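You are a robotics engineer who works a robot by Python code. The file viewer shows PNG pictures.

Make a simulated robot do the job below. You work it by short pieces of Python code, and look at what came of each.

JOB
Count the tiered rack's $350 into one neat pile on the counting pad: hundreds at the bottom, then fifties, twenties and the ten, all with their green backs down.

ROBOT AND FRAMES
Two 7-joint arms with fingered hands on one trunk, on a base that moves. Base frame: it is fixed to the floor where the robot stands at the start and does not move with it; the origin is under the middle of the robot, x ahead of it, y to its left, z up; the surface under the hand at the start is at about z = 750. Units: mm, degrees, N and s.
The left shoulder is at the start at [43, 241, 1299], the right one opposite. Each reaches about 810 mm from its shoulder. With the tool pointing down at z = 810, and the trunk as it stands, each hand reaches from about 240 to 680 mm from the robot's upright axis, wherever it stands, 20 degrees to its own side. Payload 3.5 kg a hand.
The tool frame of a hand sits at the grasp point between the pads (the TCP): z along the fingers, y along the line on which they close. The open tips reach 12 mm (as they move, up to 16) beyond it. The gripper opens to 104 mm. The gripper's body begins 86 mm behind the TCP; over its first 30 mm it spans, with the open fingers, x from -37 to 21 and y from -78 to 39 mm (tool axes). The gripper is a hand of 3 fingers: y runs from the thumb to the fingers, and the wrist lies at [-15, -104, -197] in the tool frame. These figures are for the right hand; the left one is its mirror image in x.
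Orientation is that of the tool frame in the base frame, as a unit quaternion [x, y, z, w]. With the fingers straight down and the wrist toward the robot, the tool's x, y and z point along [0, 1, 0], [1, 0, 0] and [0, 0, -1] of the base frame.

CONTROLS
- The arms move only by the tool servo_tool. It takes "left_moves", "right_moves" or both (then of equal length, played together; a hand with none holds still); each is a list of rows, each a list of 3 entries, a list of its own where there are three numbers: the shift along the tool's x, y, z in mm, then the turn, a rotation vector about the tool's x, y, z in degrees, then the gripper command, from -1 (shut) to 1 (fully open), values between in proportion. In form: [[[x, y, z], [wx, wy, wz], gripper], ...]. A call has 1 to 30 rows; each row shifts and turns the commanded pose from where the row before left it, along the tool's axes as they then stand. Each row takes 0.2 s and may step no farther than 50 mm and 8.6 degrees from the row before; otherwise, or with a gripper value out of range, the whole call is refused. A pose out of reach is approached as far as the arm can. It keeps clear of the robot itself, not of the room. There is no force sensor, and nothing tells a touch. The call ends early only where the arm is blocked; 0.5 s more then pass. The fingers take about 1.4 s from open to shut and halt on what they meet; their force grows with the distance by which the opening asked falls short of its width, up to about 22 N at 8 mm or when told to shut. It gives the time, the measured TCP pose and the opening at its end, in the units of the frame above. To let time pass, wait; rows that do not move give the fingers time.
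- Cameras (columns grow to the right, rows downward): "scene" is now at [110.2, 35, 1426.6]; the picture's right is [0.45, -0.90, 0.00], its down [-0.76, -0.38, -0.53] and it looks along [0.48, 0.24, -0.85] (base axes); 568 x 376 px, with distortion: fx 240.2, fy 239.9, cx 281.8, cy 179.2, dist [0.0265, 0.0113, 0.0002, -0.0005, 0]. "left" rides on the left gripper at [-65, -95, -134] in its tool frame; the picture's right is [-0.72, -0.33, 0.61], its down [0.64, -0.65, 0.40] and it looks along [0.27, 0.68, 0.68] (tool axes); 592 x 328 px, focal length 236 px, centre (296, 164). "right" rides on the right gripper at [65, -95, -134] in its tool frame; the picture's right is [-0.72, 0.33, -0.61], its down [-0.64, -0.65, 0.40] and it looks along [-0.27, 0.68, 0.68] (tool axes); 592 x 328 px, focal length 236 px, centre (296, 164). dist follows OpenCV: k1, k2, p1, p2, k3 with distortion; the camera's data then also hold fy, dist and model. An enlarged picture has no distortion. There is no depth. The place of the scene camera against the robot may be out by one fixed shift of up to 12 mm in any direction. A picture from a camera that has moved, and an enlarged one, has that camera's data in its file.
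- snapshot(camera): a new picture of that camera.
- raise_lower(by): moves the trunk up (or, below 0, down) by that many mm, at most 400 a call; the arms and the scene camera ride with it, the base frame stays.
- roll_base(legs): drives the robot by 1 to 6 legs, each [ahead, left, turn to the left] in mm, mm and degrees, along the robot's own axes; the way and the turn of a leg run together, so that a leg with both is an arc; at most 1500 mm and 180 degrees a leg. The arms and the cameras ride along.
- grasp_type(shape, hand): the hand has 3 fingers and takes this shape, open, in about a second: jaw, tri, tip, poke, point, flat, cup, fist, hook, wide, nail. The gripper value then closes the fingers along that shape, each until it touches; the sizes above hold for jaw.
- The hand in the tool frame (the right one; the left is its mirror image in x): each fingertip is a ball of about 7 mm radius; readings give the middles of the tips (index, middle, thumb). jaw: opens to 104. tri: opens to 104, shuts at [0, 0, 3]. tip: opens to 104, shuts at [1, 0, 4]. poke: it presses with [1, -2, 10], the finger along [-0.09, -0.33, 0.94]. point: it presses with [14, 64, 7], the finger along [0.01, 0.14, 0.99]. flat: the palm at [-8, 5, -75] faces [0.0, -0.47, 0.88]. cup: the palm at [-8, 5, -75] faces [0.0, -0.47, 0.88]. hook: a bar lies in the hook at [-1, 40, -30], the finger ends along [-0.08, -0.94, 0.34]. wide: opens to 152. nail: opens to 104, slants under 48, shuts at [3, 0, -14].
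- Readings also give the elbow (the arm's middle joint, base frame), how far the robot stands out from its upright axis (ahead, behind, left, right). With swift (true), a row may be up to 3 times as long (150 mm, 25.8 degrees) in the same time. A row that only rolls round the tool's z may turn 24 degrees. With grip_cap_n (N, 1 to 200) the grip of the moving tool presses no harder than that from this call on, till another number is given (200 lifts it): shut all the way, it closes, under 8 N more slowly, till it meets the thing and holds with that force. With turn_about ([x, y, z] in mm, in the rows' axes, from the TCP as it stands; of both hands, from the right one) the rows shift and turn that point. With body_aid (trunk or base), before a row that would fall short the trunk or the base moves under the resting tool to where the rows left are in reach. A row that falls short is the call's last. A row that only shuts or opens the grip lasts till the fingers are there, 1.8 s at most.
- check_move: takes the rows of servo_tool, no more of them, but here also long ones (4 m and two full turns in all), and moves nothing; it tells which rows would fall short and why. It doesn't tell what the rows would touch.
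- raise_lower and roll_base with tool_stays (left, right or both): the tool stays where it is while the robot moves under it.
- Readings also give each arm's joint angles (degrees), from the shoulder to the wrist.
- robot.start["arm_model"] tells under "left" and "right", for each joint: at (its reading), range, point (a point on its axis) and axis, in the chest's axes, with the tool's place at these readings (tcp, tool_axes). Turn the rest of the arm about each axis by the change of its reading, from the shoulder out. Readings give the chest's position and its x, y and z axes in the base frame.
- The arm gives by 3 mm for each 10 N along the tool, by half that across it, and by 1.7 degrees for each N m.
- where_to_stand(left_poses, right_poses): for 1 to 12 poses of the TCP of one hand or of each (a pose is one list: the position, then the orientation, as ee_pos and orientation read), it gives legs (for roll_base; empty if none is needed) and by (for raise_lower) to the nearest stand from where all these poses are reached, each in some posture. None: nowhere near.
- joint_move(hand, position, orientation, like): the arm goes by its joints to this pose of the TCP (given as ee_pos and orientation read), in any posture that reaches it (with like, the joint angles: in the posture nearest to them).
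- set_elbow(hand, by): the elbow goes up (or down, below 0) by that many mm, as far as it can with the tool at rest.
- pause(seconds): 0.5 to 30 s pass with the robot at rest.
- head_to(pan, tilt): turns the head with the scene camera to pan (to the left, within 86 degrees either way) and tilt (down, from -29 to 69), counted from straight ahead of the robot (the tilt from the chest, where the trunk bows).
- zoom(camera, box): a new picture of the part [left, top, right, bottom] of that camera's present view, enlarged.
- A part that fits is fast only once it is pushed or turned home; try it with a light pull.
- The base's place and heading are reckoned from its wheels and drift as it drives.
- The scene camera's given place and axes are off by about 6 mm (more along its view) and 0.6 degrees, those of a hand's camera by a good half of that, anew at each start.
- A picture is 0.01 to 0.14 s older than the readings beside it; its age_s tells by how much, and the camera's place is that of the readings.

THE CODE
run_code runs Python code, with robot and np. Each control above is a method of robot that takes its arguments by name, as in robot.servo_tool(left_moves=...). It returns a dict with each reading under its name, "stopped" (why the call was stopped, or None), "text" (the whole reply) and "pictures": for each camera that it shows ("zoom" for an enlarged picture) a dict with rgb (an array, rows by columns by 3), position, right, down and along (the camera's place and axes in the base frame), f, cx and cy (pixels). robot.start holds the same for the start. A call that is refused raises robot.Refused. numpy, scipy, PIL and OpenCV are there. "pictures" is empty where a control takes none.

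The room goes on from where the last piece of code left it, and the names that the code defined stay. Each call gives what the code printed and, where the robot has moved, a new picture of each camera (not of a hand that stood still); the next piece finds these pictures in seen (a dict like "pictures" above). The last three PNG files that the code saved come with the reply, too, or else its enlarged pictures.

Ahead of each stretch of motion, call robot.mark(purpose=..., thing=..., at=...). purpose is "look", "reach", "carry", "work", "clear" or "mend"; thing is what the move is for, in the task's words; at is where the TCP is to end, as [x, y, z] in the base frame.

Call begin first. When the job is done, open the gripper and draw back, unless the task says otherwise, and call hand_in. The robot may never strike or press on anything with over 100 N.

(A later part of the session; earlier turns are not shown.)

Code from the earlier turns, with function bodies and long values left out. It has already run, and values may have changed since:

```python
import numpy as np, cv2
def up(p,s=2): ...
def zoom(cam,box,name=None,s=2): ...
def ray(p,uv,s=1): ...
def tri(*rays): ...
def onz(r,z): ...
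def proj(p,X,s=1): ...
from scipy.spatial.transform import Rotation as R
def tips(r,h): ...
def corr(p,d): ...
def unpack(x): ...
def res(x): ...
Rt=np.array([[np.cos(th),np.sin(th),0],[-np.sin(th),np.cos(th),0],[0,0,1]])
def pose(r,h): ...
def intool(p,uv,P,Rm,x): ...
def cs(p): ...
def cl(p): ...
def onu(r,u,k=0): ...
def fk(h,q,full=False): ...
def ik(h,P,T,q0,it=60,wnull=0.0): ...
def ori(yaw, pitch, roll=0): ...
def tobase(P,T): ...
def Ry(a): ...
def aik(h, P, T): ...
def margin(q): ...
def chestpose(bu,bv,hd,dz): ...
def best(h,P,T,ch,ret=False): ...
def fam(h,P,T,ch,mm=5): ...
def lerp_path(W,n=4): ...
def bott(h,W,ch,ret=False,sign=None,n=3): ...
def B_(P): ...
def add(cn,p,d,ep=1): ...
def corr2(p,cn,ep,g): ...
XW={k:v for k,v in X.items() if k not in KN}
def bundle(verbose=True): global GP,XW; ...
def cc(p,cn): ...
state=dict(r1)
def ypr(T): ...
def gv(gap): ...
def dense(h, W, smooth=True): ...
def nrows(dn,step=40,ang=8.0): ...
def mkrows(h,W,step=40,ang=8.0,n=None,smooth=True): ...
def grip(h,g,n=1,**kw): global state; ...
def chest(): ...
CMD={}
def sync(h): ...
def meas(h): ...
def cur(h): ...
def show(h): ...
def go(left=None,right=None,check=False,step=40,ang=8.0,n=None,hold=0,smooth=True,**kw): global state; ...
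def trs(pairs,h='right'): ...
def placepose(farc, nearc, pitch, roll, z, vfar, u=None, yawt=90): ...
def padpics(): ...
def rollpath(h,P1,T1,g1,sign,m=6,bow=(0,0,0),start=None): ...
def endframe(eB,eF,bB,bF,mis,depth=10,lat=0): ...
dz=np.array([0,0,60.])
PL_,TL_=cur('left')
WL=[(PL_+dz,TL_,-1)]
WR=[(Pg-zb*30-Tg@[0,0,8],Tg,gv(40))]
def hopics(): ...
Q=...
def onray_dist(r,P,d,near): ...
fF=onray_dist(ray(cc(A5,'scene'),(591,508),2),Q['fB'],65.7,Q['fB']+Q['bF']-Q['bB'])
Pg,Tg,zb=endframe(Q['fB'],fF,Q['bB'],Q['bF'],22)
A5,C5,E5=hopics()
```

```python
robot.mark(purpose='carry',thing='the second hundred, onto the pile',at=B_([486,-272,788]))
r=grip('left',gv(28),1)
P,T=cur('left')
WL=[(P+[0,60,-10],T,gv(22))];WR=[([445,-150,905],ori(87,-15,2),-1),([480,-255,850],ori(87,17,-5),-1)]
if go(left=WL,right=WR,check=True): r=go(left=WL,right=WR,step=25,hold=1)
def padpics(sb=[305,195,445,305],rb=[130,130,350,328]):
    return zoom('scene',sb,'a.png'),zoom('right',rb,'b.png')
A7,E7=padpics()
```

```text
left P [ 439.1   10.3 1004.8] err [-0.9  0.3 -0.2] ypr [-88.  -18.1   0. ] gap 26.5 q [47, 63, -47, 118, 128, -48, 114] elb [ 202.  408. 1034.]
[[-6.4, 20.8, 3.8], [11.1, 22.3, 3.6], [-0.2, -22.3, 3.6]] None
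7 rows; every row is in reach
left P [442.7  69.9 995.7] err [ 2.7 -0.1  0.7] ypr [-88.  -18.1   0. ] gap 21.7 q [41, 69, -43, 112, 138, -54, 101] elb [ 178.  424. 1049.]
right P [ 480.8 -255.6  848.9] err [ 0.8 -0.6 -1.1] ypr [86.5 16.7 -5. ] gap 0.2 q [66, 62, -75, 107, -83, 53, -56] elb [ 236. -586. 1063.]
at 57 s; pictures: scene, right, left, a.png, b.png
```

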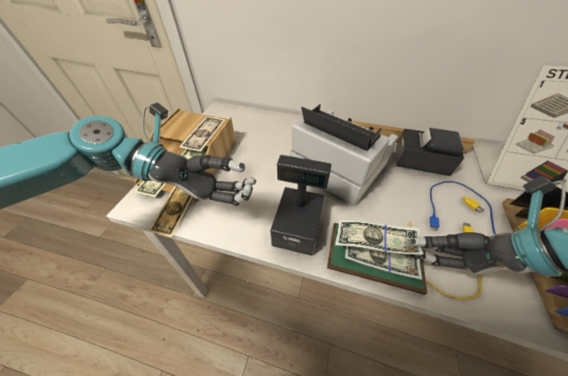

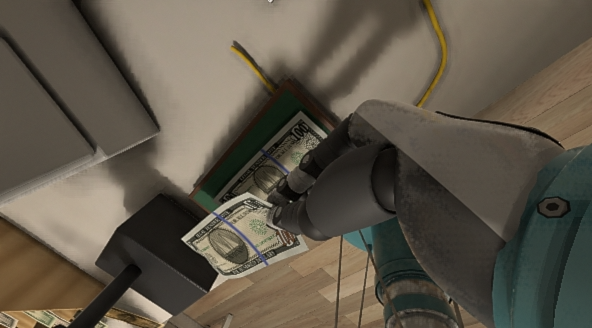

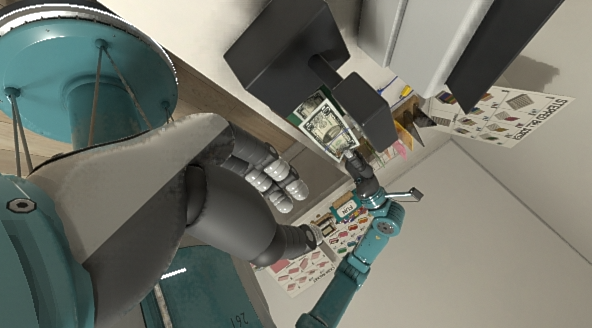

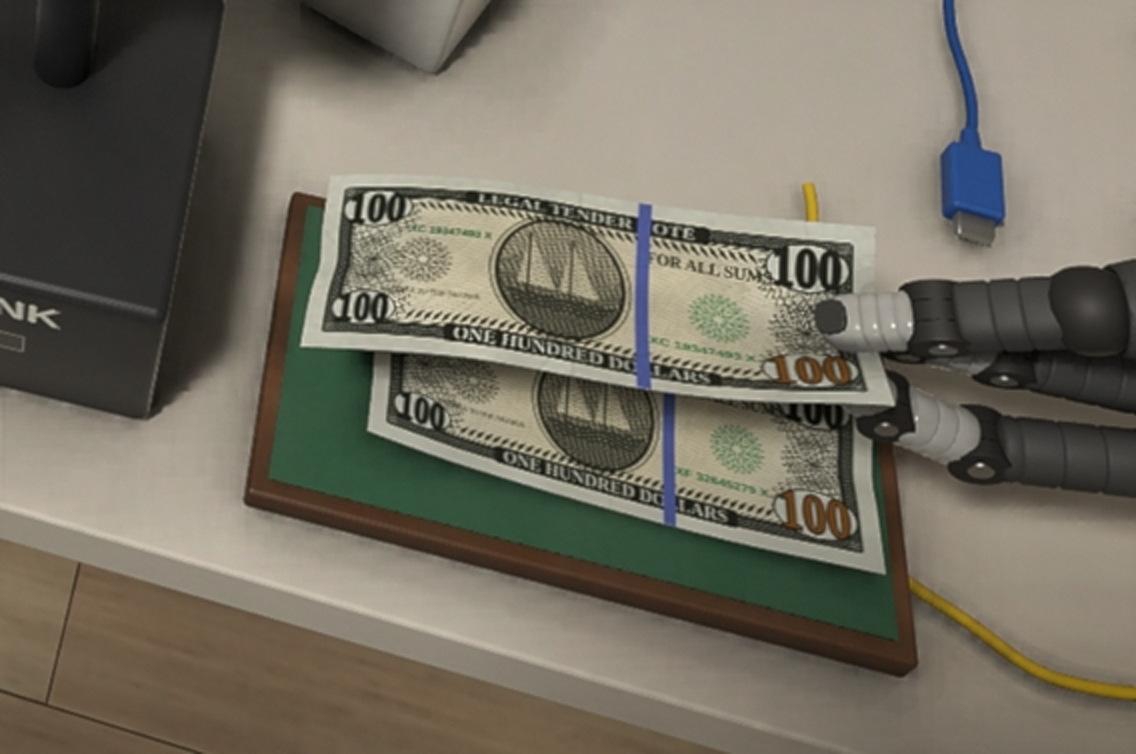

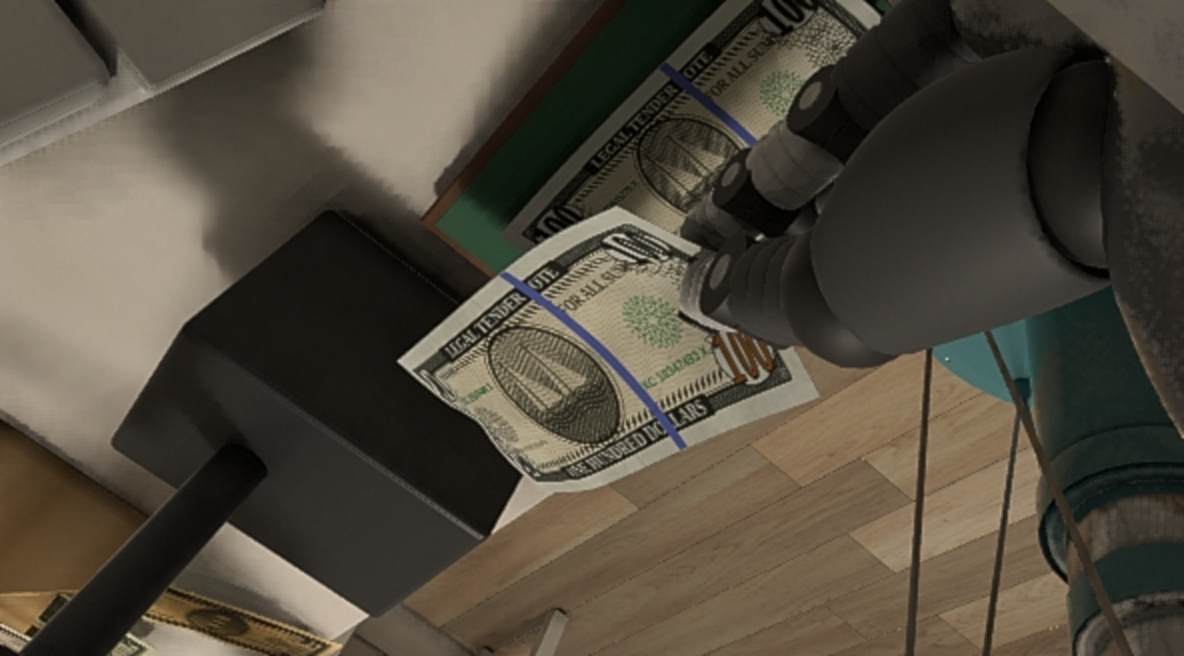

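```python
C6=zoom('left',[290,90,375,170],'c.png')
Q=trs([('farB',(A7,'scene',(329,176)),(E7,'right',(397,360))),('farF',(A7,'scene',(300,346)),(E7,'right',(536,486))),
('nearB',(A7,'scene',(875,227)),(E7,'right',(617,207))),('nearF',(A7,'scene',(894,405)),(E7,'right',(820,397))),('blB',(A7,'scene',(645,205)),(E7,'right',(502,274))),('blF',(A7,'scene',(643,388)),(E7,'right',(684,448)))])
```

```text
farB tool [ 28.8  -9.2 153.1] [0. 0.] tab [ 517.8 -107.7  816.2]
farF tool [-34.9 -18.6 151. ] [1.2 1.2] tab [ 453.6 -104.6  820.4]
nearB tool [ 30.2 -10.6  -3.3] [0.8 0.8] tab [ 509.9 -256.8  862.5]
nearF tool [-27.  -17.4  -5.1] [1.1 1.1] tab [ 452.4 -254.5  864.7]
blB tool [31.4 -7.4 57.7] [0.5 0.5] tab [ 515.  -199.5  842. ]
blF tool [-32.8 -17.8  55.6] [0.7 0.7] tab [ 450.2 -196.1  847.1]
at 57 s; pictures: c.png
```

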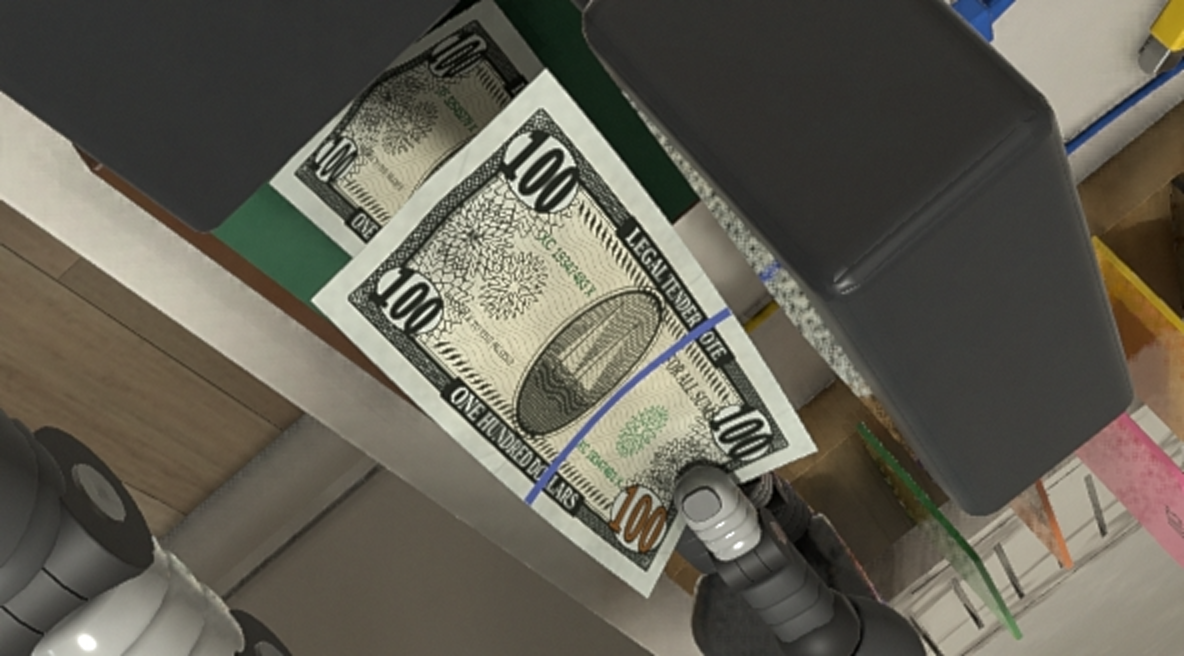

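```python
def totool(P,h='right'):
    Pm,Tm=meas(h);return Tm.T@(P-Pm)
farc=totool((Q['farB']+Q['farF'])/2)+[0,2,0];nearc=totool((Q['nearB']+Q['nearF'])/2)*[1,.5,1]
P1,T1=placepose(farc,nearc,17,-5,806,-125.5,u=487.3,yawt=88.6);print(P1,ypr(T1))
P2=np.array([P1[0]-0.3,P1[1]+0.5,791.5]);T2=ori(ypr(T1)[0]+0.3,30,-5)
r=go(right=[(P1+[0,2,14],T1,-1),(P1,T1,-1),(P2,T2,-1)],step=11,ang=4.5,hold=1)
A7,E7=padpics()
```

```text
[ 482.7 -274.3  806. ] [86.7 17.  -5. ]
right P [ 482.7 -274.   790.4] err [ 0.3 -0.2 -1.1] ypr [86.5 29.7 -5. ] gap 0.2 q [67, 58, -80, 104, -97, 58, -49] elb [ 249. -573. 1053.]
at 59 s; pictures: scene, right, a.png, b.png
```

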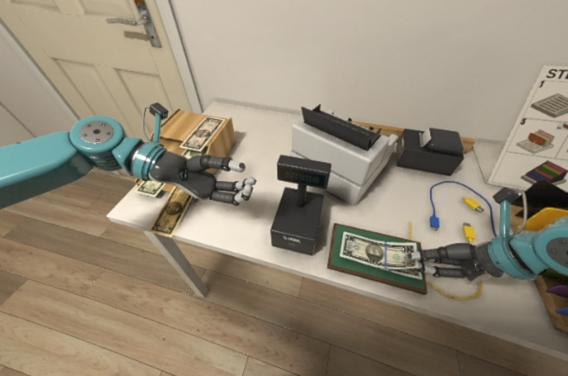

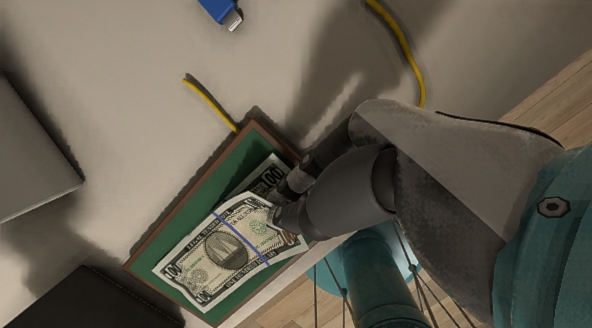

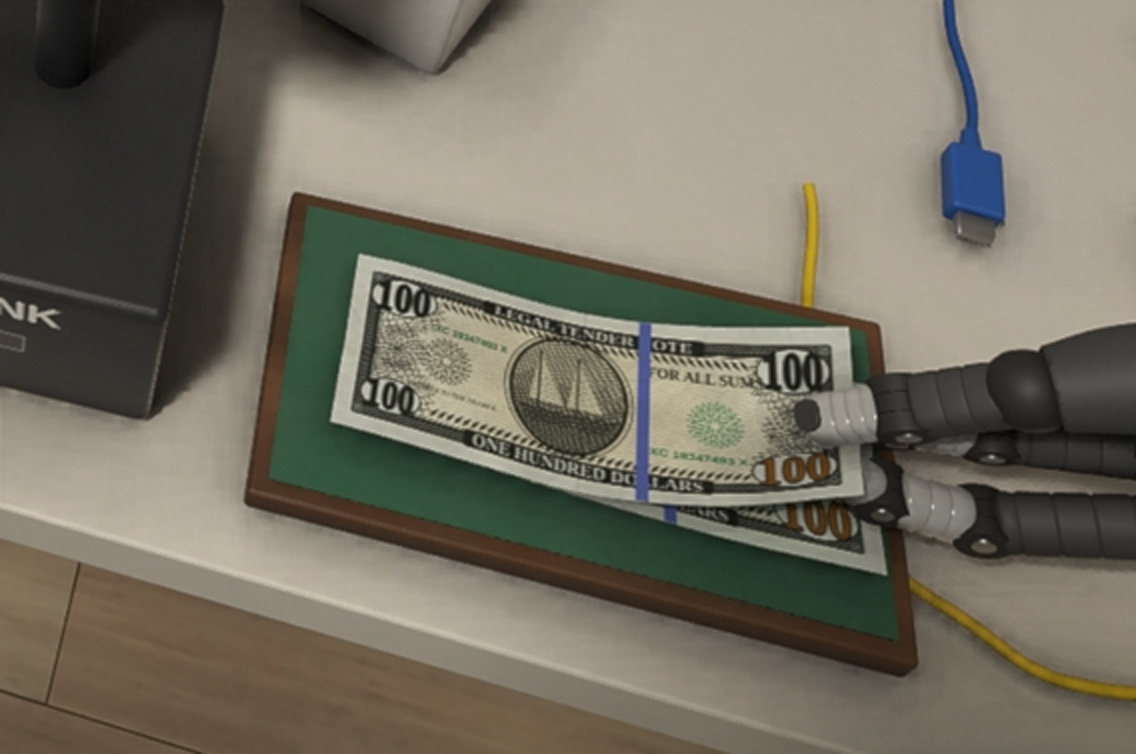

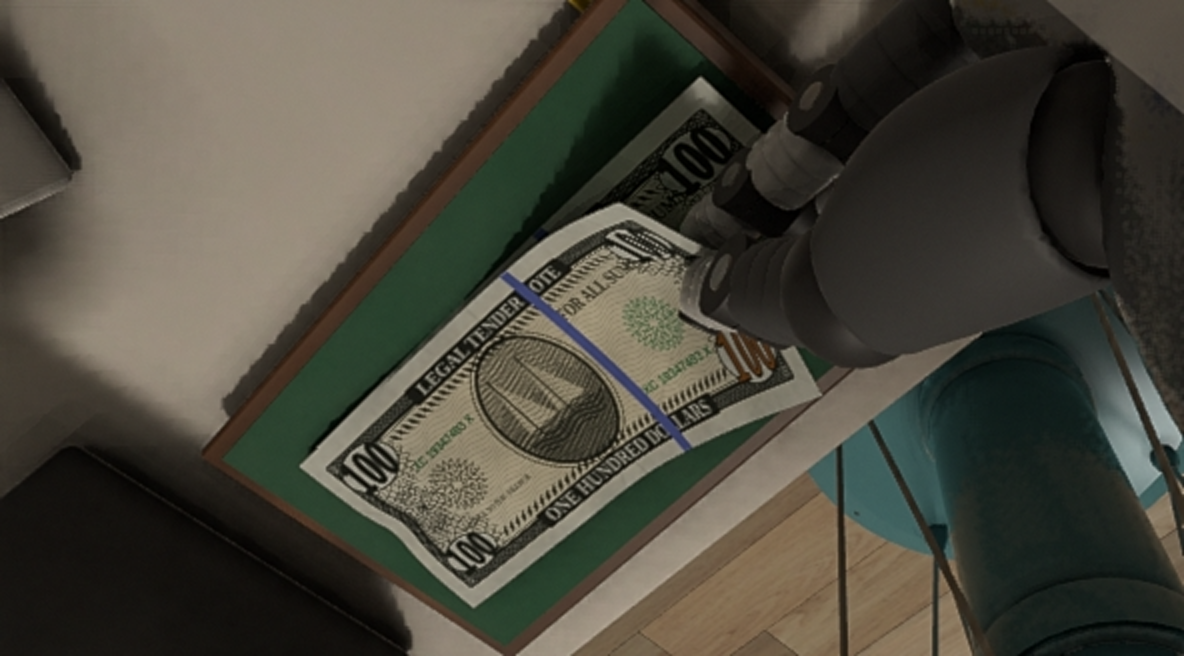

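```python
Q=trs([('farB',(A7,'scene',(358,254)),(E7,'right',(299,465))),('farF',(A7,'scene',(330,421)),(E7,'right',(474,608))),
('nearB',(A7,'scene',(848,327)),(E7,'right',(620,202))),('nearF',(A7,'scene',(863,495)),(E7,'right',(822,394)))])
def release(dv=-40,step=20):
    P,T=cur('right')
    W=[(P+[0,0,4],T,-1),(P+[0,0,8.5],T,gv(11))]
    go(right=W,step=4.3,hold=1,smooth=False)
    return go(right=[(P+[0,dv,9],T,gv(11))],step=step,hold=1)
assert abs(Q['farB'][1]+126)<4
robot.mark(purpose='clear',thing='the second hundred',at=B_([483,-314,800]))
r=release(step=14)
A7,E7=padpics()
```

```text
farB tool [ 34.5 -50.8 142.3] [0.3 0.3] tab [ 521.7 -125.9  766.5]
farF tool [-31.3 -60.  139.8] [0.3 0.3] tab [ 455.4 -122.4  770.7]
nearB tool [ 30.5 -10.5  -3.5] [0.2 0.2] tab [ 512.4 -272.3  803.6]
nearF tool [-26.8 -18.3  -6. ] [0.3 0.3] tab [ 454.7 -269.6  807.2]
right P [ 481.9 -273.1  798.9] err [-0.6  0.7 -1.1] ypr [86.6 29.8 -5. ] gap 11.9 q [69, 59, -81, 105, -96, 58, -48] elb [ 249. -577. 1058.]
right P [ 479.  -312.3  798.9] err [-3.4  1.5 -1.6] ypr [86.6 29.8 -5. ] gap 13.0 q [68, 64, -80, 104, -92, 57, -56] elb [ 229. -588. 1066.]
at 61 s; pictures: scene, right, a.png, b.png
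```

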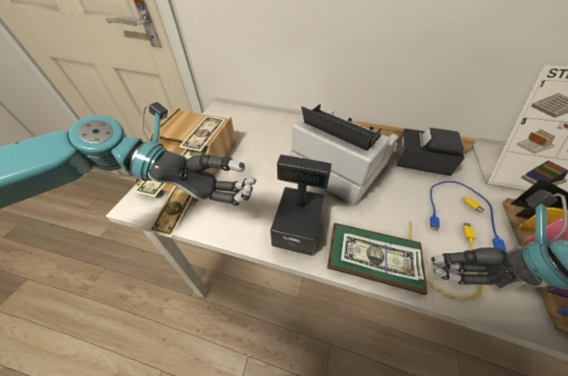

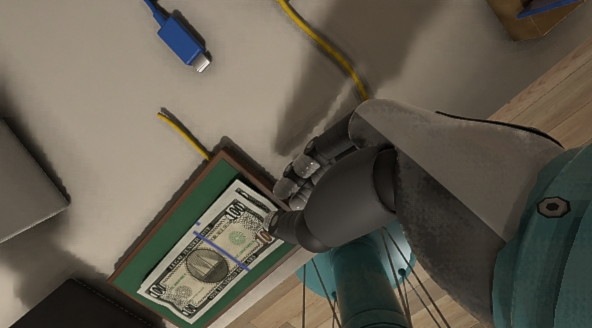

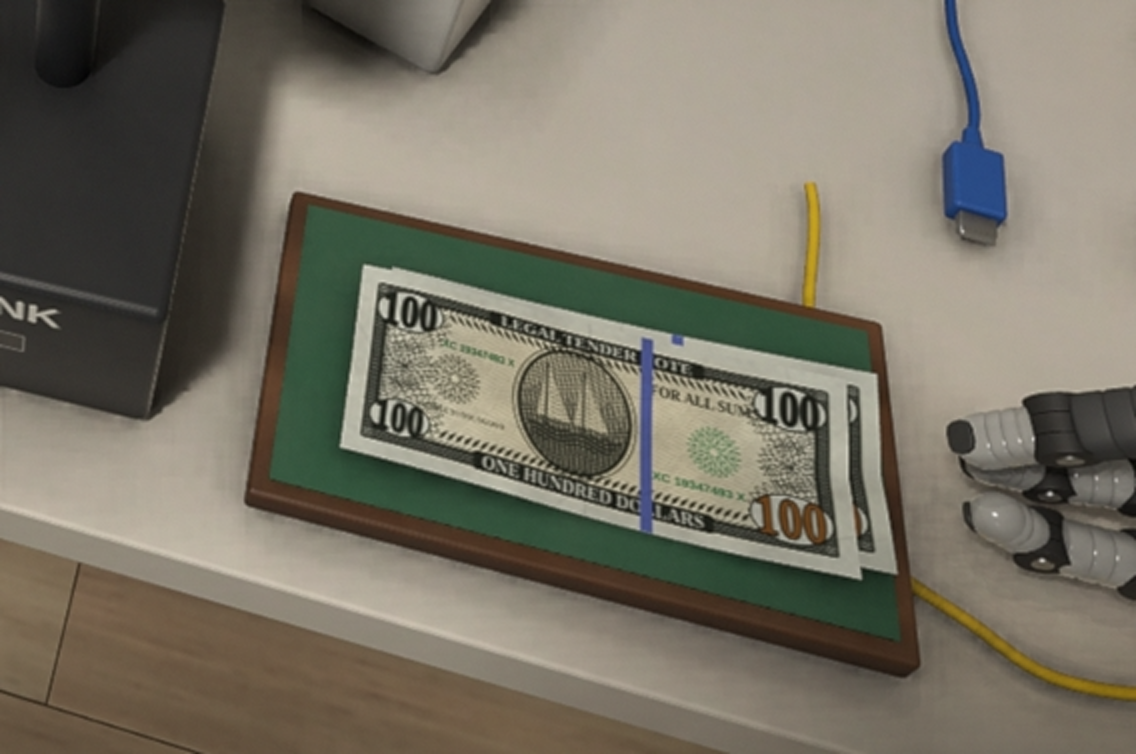

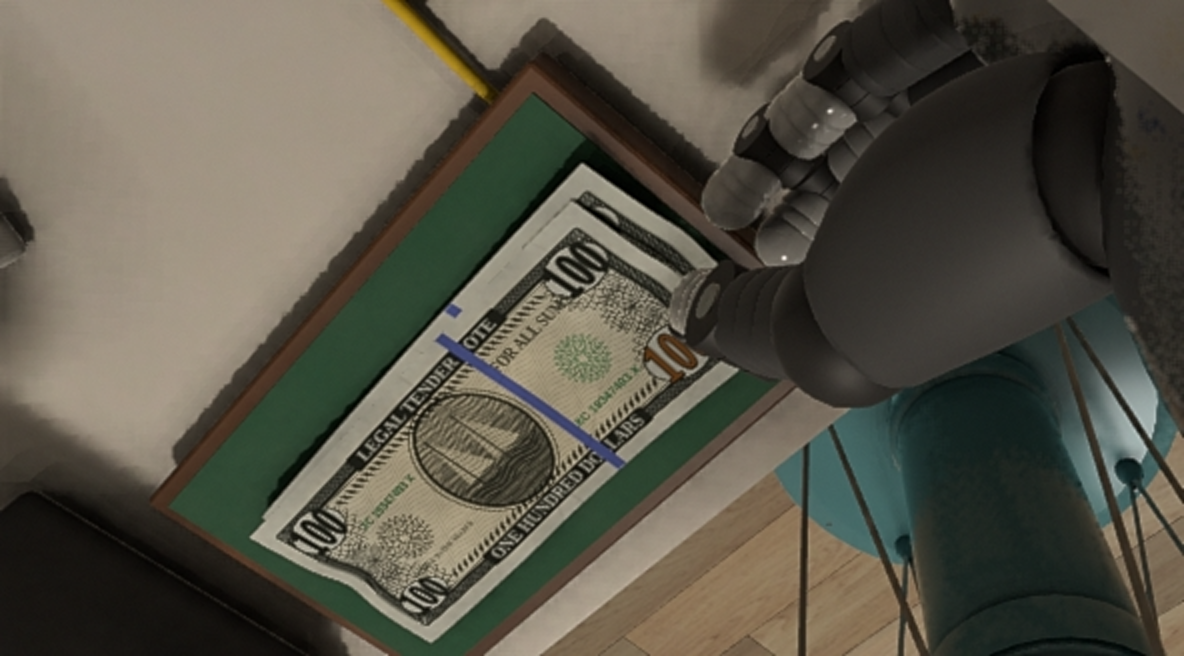

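```python
Q2=trs([('2farB',(A7,'scene',(363,265)),(E7,'right',(249,537))),('2farF',(A7,'scene',(339,447)),(E7,'right',(434,643))),('2nearB',(A7,'scene',(845,374)),(E7,'right',(573,200))),
('1farB',(A7,'scene',(392,268)),(E7,'right',(263,519))),('1nearB',(A7,'scene',(877,374)),(E7,'right',(581,163)))])
for n,uv in [('2nearF',(862,579)),('1nearF',(898,574))]: print(n,Rt@onz(ray(cc(A7,'scene'),uv,2),770))
print([Rt@onz(ray(cc(A7,'scene'),uv,2),763.1) for uv in [(308,206),(271,479),(899,640)]])
C6=zoom('left',[290,80,365,150],'c.png')
```

```text
2farB tool [ 30.9 -67.5 175.9] [0.6 0.6] tab [ 515.1 -126.7  772.2]
2farF tool [-35.6 -69.  174.8] [0.3 0.3] tab [ 448.7 -125.7  769. ]
2nearB tool [32.3  9.2 40.4] [0.1 0.1] tab [ 513.8 -282.4  773.3]
1farB tool [ 31.9 -63.1 167.3] [0.4 0.4] tab [ 515.9 -136.4  772.7]
1nearB tool [36.3 14.7 32.4] [1.2 1.2] tab [ 517.8 -292.1  772.9]
2nearF [ 446.9 -282.5  770. ]
1nearF [ 451.3 -293.1  770. ]
[array([ 539.1, -106.7,  763.1]), array([ 435. , -106.7,  763.1]), array([ 434.1, -294.3,  763.1])]
at 61 s; pictures: c.png
```

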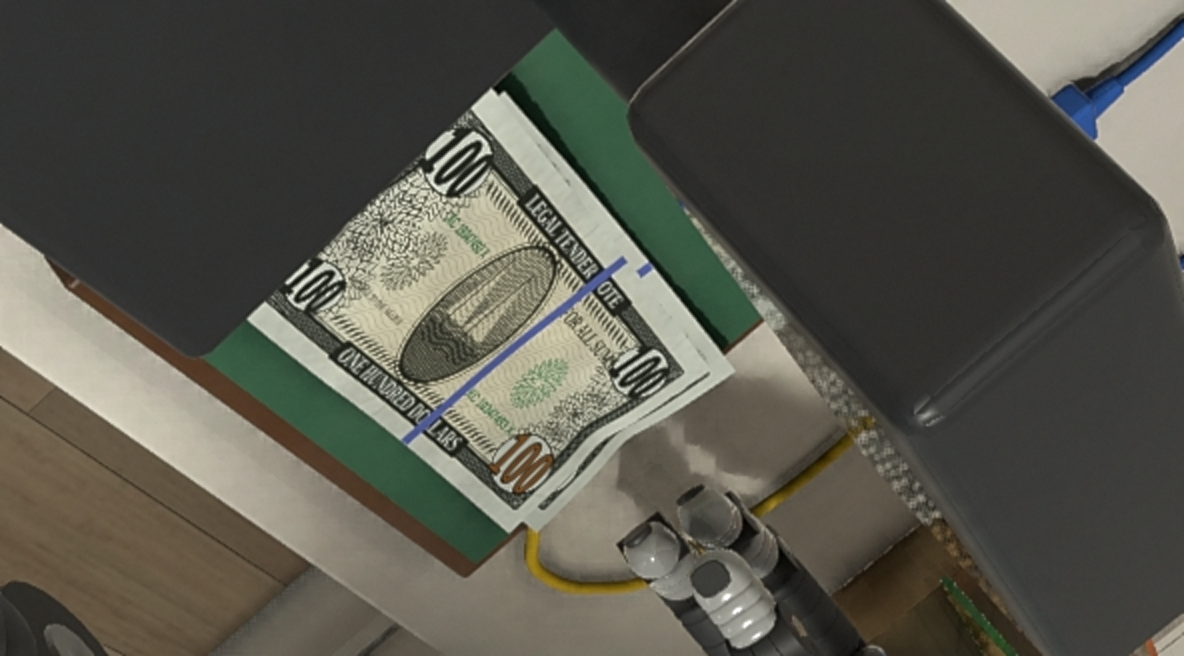

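```python
E50=Rt@(XW['R50l']+XW['R50r'])/2;print(E50)
T50=ori(-1.3,31)
WL=[([470,220,965],ori(-45,8),gv(20)),([560,305,895],ori(-8,27),gv(20)),([E50[0]-16,E50[1]-6,E50[2]+12],T50,gv(20))]
Tm_=ori(0,50)
WR=[([478,-290,835],ori(70,35,-3),gv(11)),([488,-150,835],ori(12,47),gv(11)),([497,-109,806],Tm_,gv(11)),([497,-108,787],Tm_,gv(11))]
robot.mark(purpose='mend',thing='the second hundred, 10 mm off the pile',at=B_([497,-124,782]))
if go(left=WL,right=WR,check=True): r=go(left=WL,right=WR,step=30,hold=1);print(r['right_fingertips'])
A7=zoom('scene',[305,195,445,305],'a.png');E7=zoom('right',[180,60,420,290],'b.png');C7=zoom('left',[200,110,440,310],'c.png')
```

```text
[622.6 317.7 847.1]
13 rows; left hand would fall short: row 12, 13 (row 12: joint 2, 7 at its end (1 is at the shoulder); short by 19.0 mm and 4.0 degrees; another posture of the arm reaches the last pose; with body_aid the robot looks for a place from which the rows are in reach)
at 61 s; pictures: scene, a.png, b.png, c.png
```

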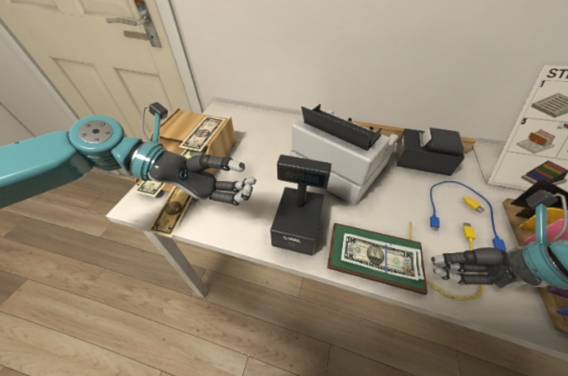

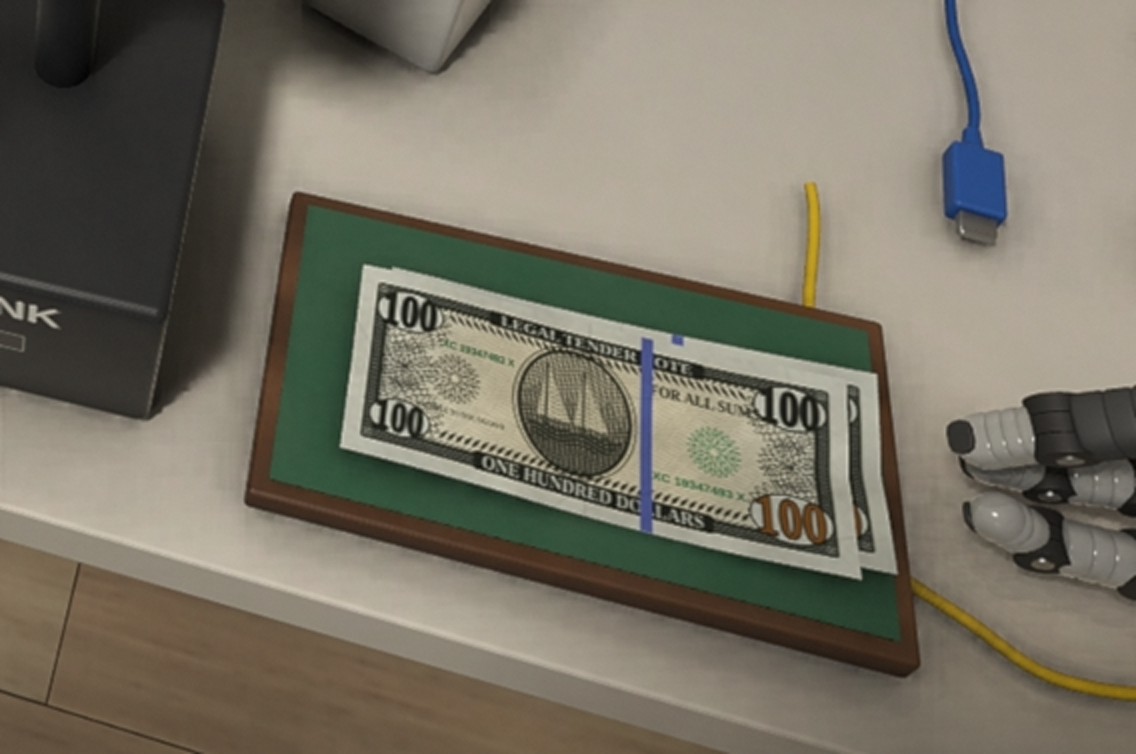

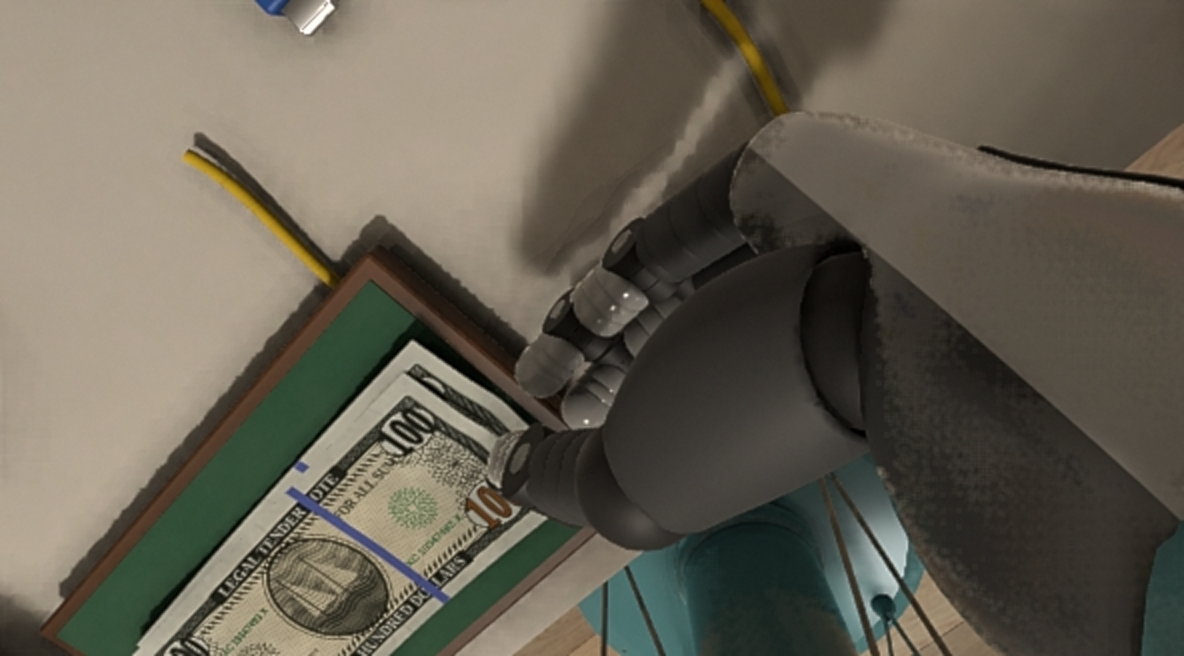

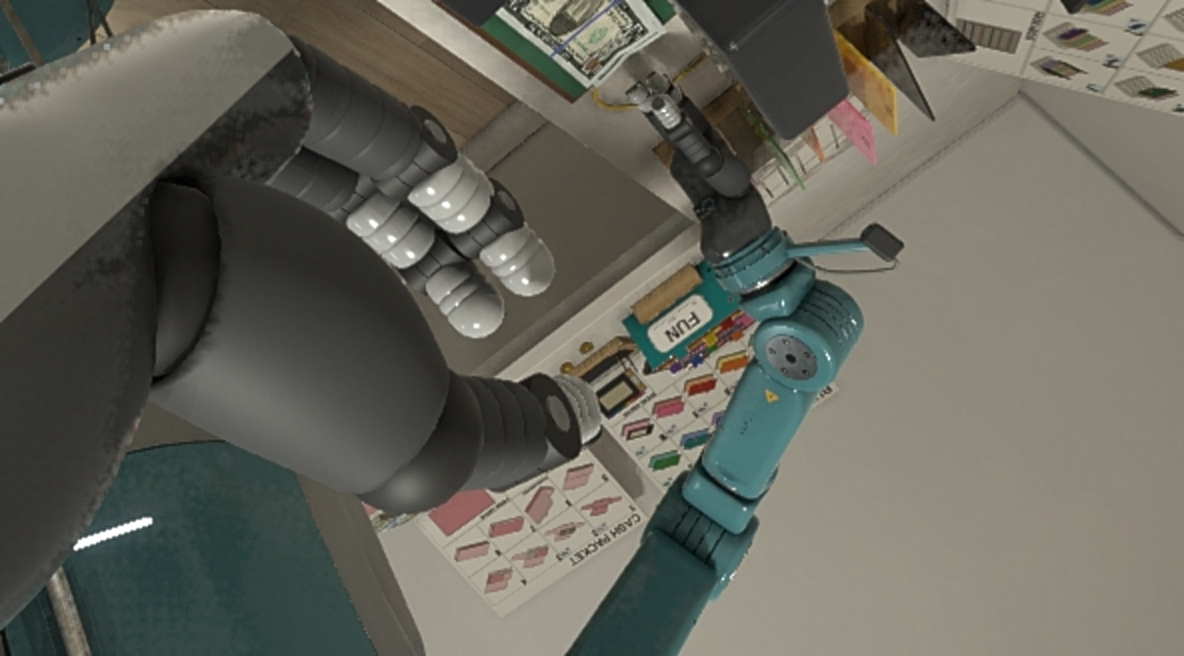

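```python
ch=chest()
def lst(h,P,T,sign,every=2):
    c0,Rc=chest();q,el=aik(h,Rc.T@(np.array(P)-c0),Rc.T@T);m=margin(q);m[:,3]=99;ok=(m.min(1)>2)&(q[:,5]*sign>0)
    print(np.c_[q[ok],(el@Rc.T+c0)[ok]].round()[::every].astype(int))
for pit in (31,18):
    print(pit);lst('left',[633,312,855],ori(-1.3,pit),-1,3)
for name,WL_ in {'a':[([440,230,940],ori(-60,10),gv(20)),([520,340,890],ori(-15,22),gv(20)),([E50[0]-16,E50[1]-6,E50[2]+12],ori(-1.3,22),gv(20))],
 'b':[([500,200,990],ori(-70,20),gv(20)),([560,305,895],ori(-25,27),gv(20)),([E50[0]-16,E50[1]-6,E50[2]+12],ori(-1.3,20),gv(20))]}.items():
    print(name);go(left=WL_,check=True)
```

```text
31
[[  44   13   14   87   11 -102  165  278  226  920]
 [  48   44  -25   87   47  -85 -166  249  352  985]
 [  54   51  -39   87   55  -78 -161  249  373 1015]
 [  64   57  -56   87   62  -71 -156  252  388 1049]
 [  78   60  -77   87   69  -63 -152  257  396 1085]
 [  93   60  -99   87   76  -55 -149  266  397 1121]
 [ 108   57 -121   87   83  -47 -147  276  390 1156]
 [ 118   52 -138   87   91  -38 -147  289  376 1188]
 [ 120   -7  141   87  -91  -39   98  384  133 1227]
 [ 114  -12  131   87  -83  -47   99  387  106 1201]
 [ 108  -17  121   87  -75  -56  101  387   85 1171]
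 [ 100  -20  109   87  -69  -64  104  385   70 1137]
 [  70  -19   65   87  -41  -89  122  352   77 1008]
 [  63  -15   54   87  -32  -94  129  339   95  978]
 [  57  -10   44   87  -23  -98  136  324  119  954]
 [  52   -3   34   87  -13 -101  145  310  148  935]
 [  48    4   25   87   -3 -102  153  296  180  924]
 [  45   11   16   87    7 -102  162  283  215  920]
 [ -57  132   32   87   97  -33 -147  298  363 1208]
 [ -52  139   19   87  110  -24 -151  312  339 1232]]
18
[[  35   12   17   95   15  -89  164  239  221  891]
 [  33   40  -11   95   38  -75 -169  210  340  942]
 [  37   48  -22   95   43  -69 -162  209  368  972]
 [  43   56  -36   95   48  -63 -155  212  390 1006]
 [  55   62  -54   95   52  -55 -148  219  405 1043]
 [  73   65  -79   95   56  -48 -141  229  412 1082]
 [  93   65 -106   95   58  -40 -134  243  411 1120]
 [ 110   61 -129   95   60  -33 -126  258  403 1156]
 [ 118   -7  142   95  -58  -42   67  386  131 1218]
 [ 112  -13  133   95  -55  -50   75  388  102 1191]
 [ 105  -18  123   95  -51  -57   81  386   78 1158]
 [  59  -19   59   95  -21  -87  122  321   74  963]
 [  51  -14   49   95  -13  -89  130  303   97  935]
 [  45   -8   39   95   -6  -91  139  284  126  913]
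 [  40   -1   30   95    2  -91  149  266  159  898]
 [  37    7   22   95   10  -90  158  249  196  891]
 [ -59  125   33   95   59  -25 -116  276  387 1189]
 [ -53  133   20   95   53  -17 -101  294  364 1217]
 [ -50  141   10   95   33  -11  -73  313  335 1239]]
a
14 rows; left hand would fall short: row 14 (row 14: joint 2, 5 at its end (1 is at the shoulder); short by 16.0 mm and 2.0 degrees; another posture of the arm reaches the last pose; with body_aid the robot looks for a place from which the rows are in reach)
b
15 rows; every row is in reach
at 61 s; pictures: scene
```

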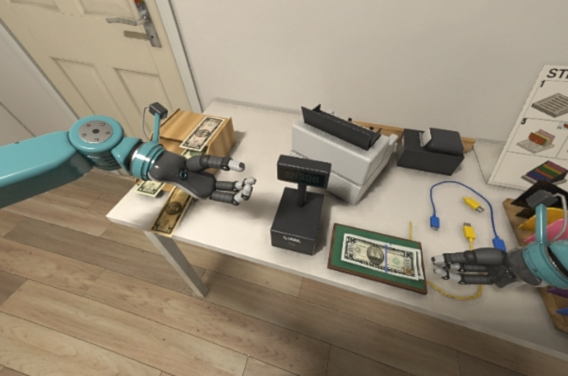

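```python
def pickq(h,P,T,like):
    c0,Rc=chest();q,el=aik(h,Rc.T@(np.array(P)-c0),Rc.T@T);ok=margin(q).min(1)>2;q=q[ok];return q[np.abs(q-like).sum(1).argmin()]
def simj(h,q1,n=8):
    c0,Rc=chest();q0=np.array(state[h+'_joint angles'])
    for t in np.linspace(0,1,n+1):
        P,T,pts,_=fk(h,q0+(q1-q0)*t,True);P=c0+Rc@P;T=Rc@T
        print(P.round(),ypr(T).round(),'cam',(P+T@[-65 if h=='left' else 65,-95,-134]).round(),'elb',(c0+Rc@pts[3]).round())
Ph=np.array([575,311.7,895]);q1=pickq('left',Ph,T50,np.array([42,0,32,98,3,-105,150]));print(q1);simj('left',q1)
```

```text
[  52.    -9.8   40.1  104.5  -21.3 -112.8  133.6]
[441.  68. 994.] [-88. -18.   0.] cam [ 500.  227. 1043.] elb [ 175.  425. 1051.]
[ 465.   51. 1007.] [-95.  -9.  16.] cam [ 515.  197. 1092.] elb [ 203.  402. 1019.]
[ 510.   53. 1024.] [-92.  -1.  28.] cam [ 528.  188. 1136.] elb [228. 372. 992.]
[ 567.   77. 1049.] [-80.   4.  37.] cam [ 540.  201. 1173.] elb [251. 338. 970.]
[ 618.  127. 1072.] [-64.   4.  41.] cam [ 551.  233. 1196.] elb [272. 299. 953.]
[ 650.  194. 1076.] [-45.   3.  38.] cam [ 556.  280. 1198.] elb [288. 256. 941.]
[ 655.  262. 1045.] [-27.   6.  28.] cam [ 552.  330. 1172.] elb [300. 211. 934.]
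[629. 308. 979.] [-11.  15.  14.] cam [ 537.  367. 1118.] elb [307. 164. 933.]
[575. 312. 895.] [-1. 31.  0.] cam [ 511.  378. 1045.] elb [309. 116. 937.]
at 61 s; pictures: none, as the robot has not moved
```

```python
def jm(h,P,T,like):
    global state
    q1=pickq(h,P,T,np.array(like));pb=tobase(P,T)
    state=robot.joint_move(hand=h,position=pb[:3],orientation=pb[3:],like=[float(x) for x in q1])
    CMD[h]=(np.array(P,float),T);d=sync(h);show(h);print(state['stopped'])
T50=ori(-1.3,27)
robot.mark(purpose='reach',thing='the top fifty in the tiered rack',at=B_([633,312,853]))
jm('left',[590,311.7,882],T50,[44,2,28,94,3,-103,154])
robot.mark(purpose='mend',thing='the second hundred, 10 mm off the pile',at=B_([497,-124,782]))
if go(right=WR,check=True): r=go(right=WR,step=30,hold=1);print(r['right_fingertips'])
A7=zoom('scene',[305,195,445,305],'a.png');E7=zoom('right',[180,60,420,290],'b.png');C7=zoom('left',[200,110,440,310],'c.png')
```

```text
left P [589.8 311.5 882. ] err [-0.4 -0.4 -0.1] ypr [-1.4 27.2  0.1] gap 21.4 q [42, 0, 29, 103, -2, -109, 150] elb [278. 168. 903.]
None
13 rows; every row is in reach
right P [ 497.3 -106.4  785.3] err [ 0.3  1.6 -1.7] ypr [-0.2 49.7  0.3] gap 13.0 q [71, 10, -81, 89, -122, 92, 76] elb [ 357. -355. 1007.]
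[[5.9, 12.8, 3.8], [-10.3, 13.7, 3.5], [0.3, -13.9, 3.5]]
at 68 s; pictures: scene, right, left, a.png, b.png, c.png
```

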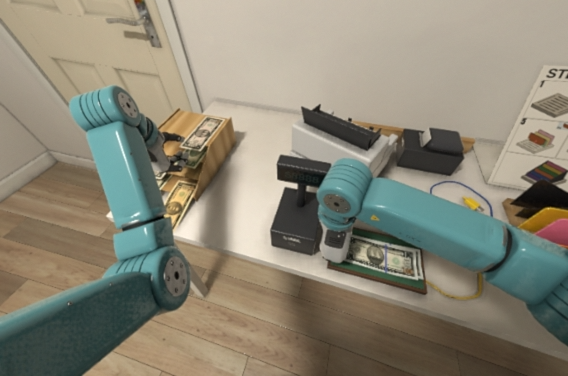

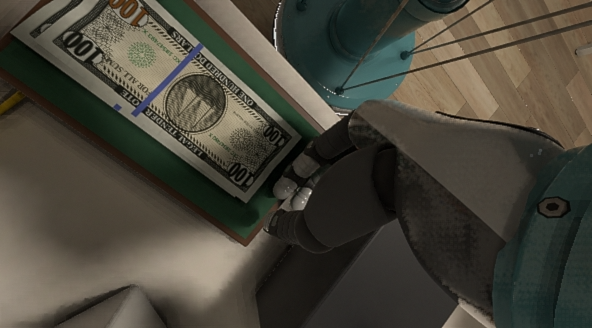

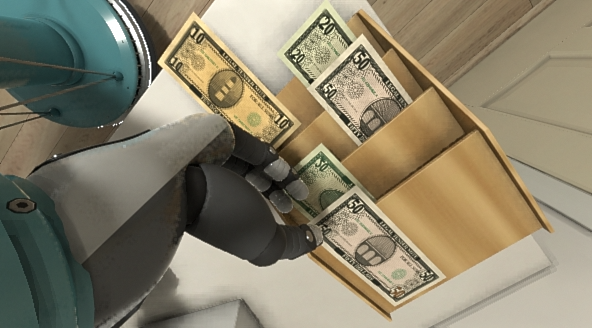

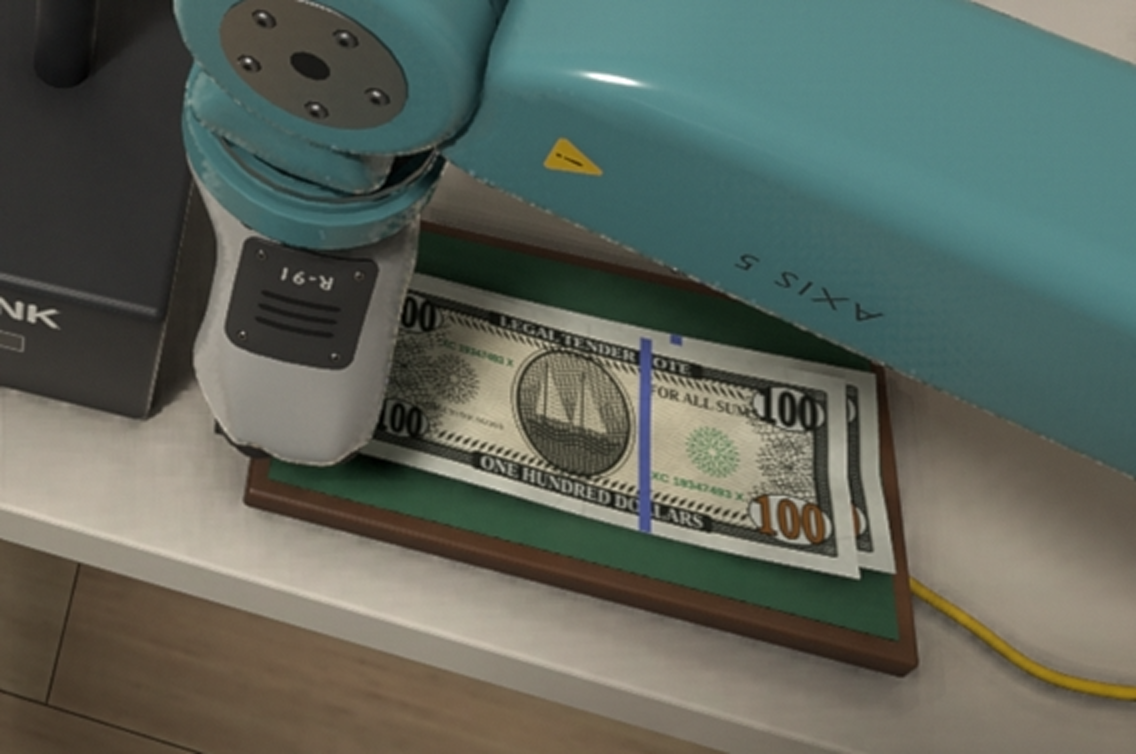

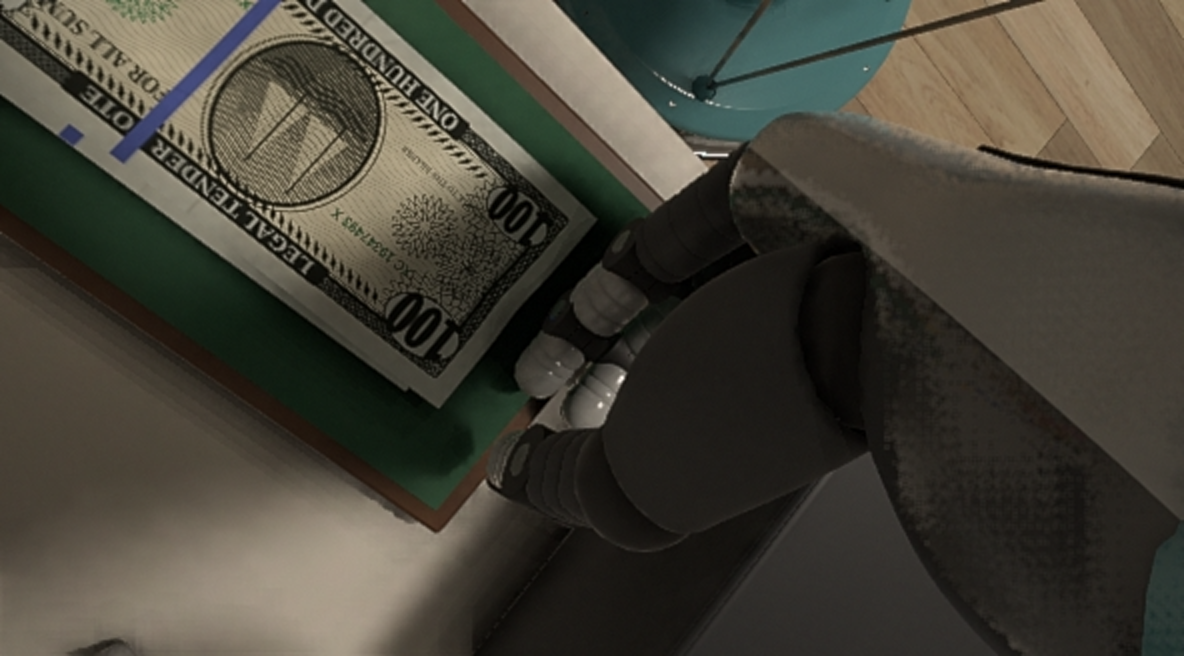

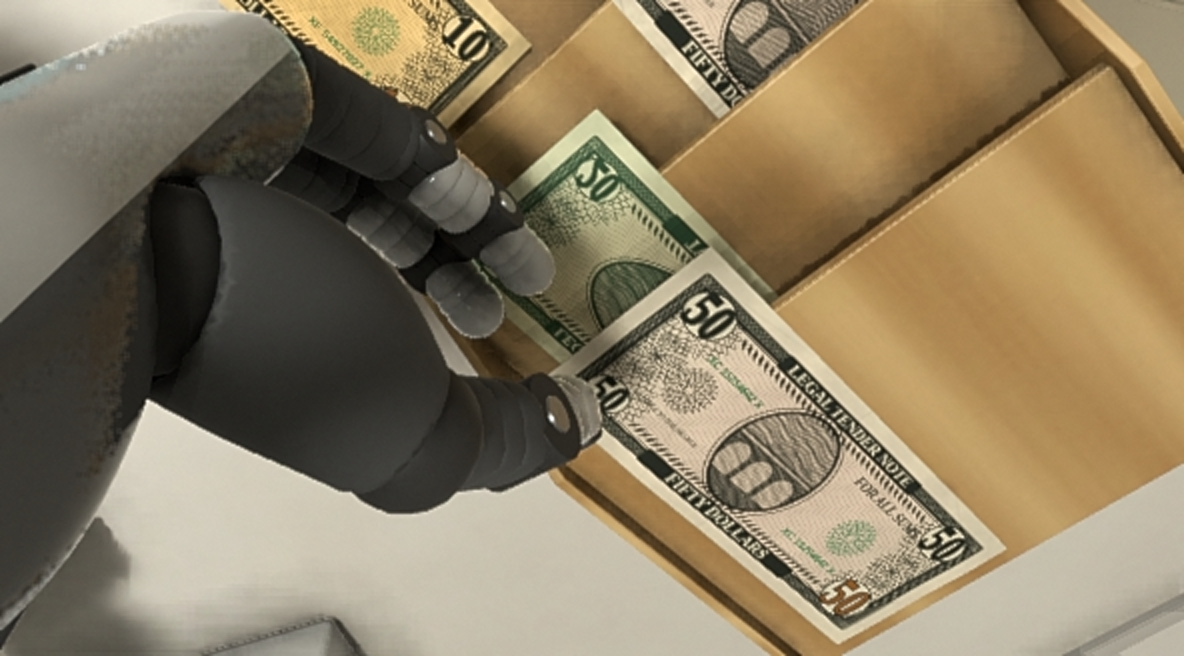

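```python
Ec=cc(E7,'right')
print(Rt@onz(ray(Ec,(436,510),2),763.1),Rt@XW['padBL'],proj(Ec,XW['padBL'],2))
print(Rt@onz(ray(Ec,(438,408),2),772.2),Rt@onz(ray(Ec,(598,218),2),769),Rt@onz(ray(Ec,(406,392),2),772))
for z in (765,767,769): print(Rt@onz(ray(Ec,(506,322),2),z))
print(tips(state,'right')@Rt.T)
Cc=cc(C7,'left');print(proj(Cc,np.array([XW[k] for k in ['R50l','R50bl','R50br','R20l']]),2),'seen (711,248) (1005,547) (840,644) (597,109)')
print(Rt@onz(ray(Cc,(711,248),2),847.5),Rt@onz(ray(Cc,(1005,547),2),847.5),Rt@onz(ray(Cc,(840,644),2),847.5))
```

```text
[ 538.1 -106.8  763.1] [ 538.6 -106.5  763.1] [[435.7 511.7]]
[ 513.8 -127.2  772.2] [ 447.8 -126.4  769. ] [ 515.5 -136.3  772. ]
[ 485.6 -126.5  765. ]
[ 485.5 -126.9  767. ]
[ 485.5 -127.4  769. ]
[[ 489.9 -112.2  774.1]
 [ 489.2  -96.   773.8]
 [ 510.2 -106.9  791.6]]
[[ 715.2  245.4]
 [1011.9  548.1]
 [ 844.5  643.9]
 [ 601.5  105.8]] seen (711,248) (1005,547) (840,644) (597,109)
[622.9 349.3 847.5] [778.  345.7 847.5] [777.4 280.5 847.5]
at 68 s; pictures: none, as the robot has not moved
```

```python
r=go(right=[([497,-112,784.5],Tm_,gv(11)),([497.5,-125,784.3],Tm_,gv(11))],step=4.5,hold=1,smooth=False)
A7=zoom('scene',[305,195,445,305],'a.png');E7=zoom('right',[150,40,370,250],'b.png')
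```

```text
right P [ 499.1 -123.4  785.5] err [1.6 1.6 1.2] ypr [-0.1 49.6  0.4] gap 12.0 q [71, 14, -80, 92, -122, 92, 76] elb [ 355. -373. 1004.]
at 69 s; pictures: scene, right, a.png, b.png
```

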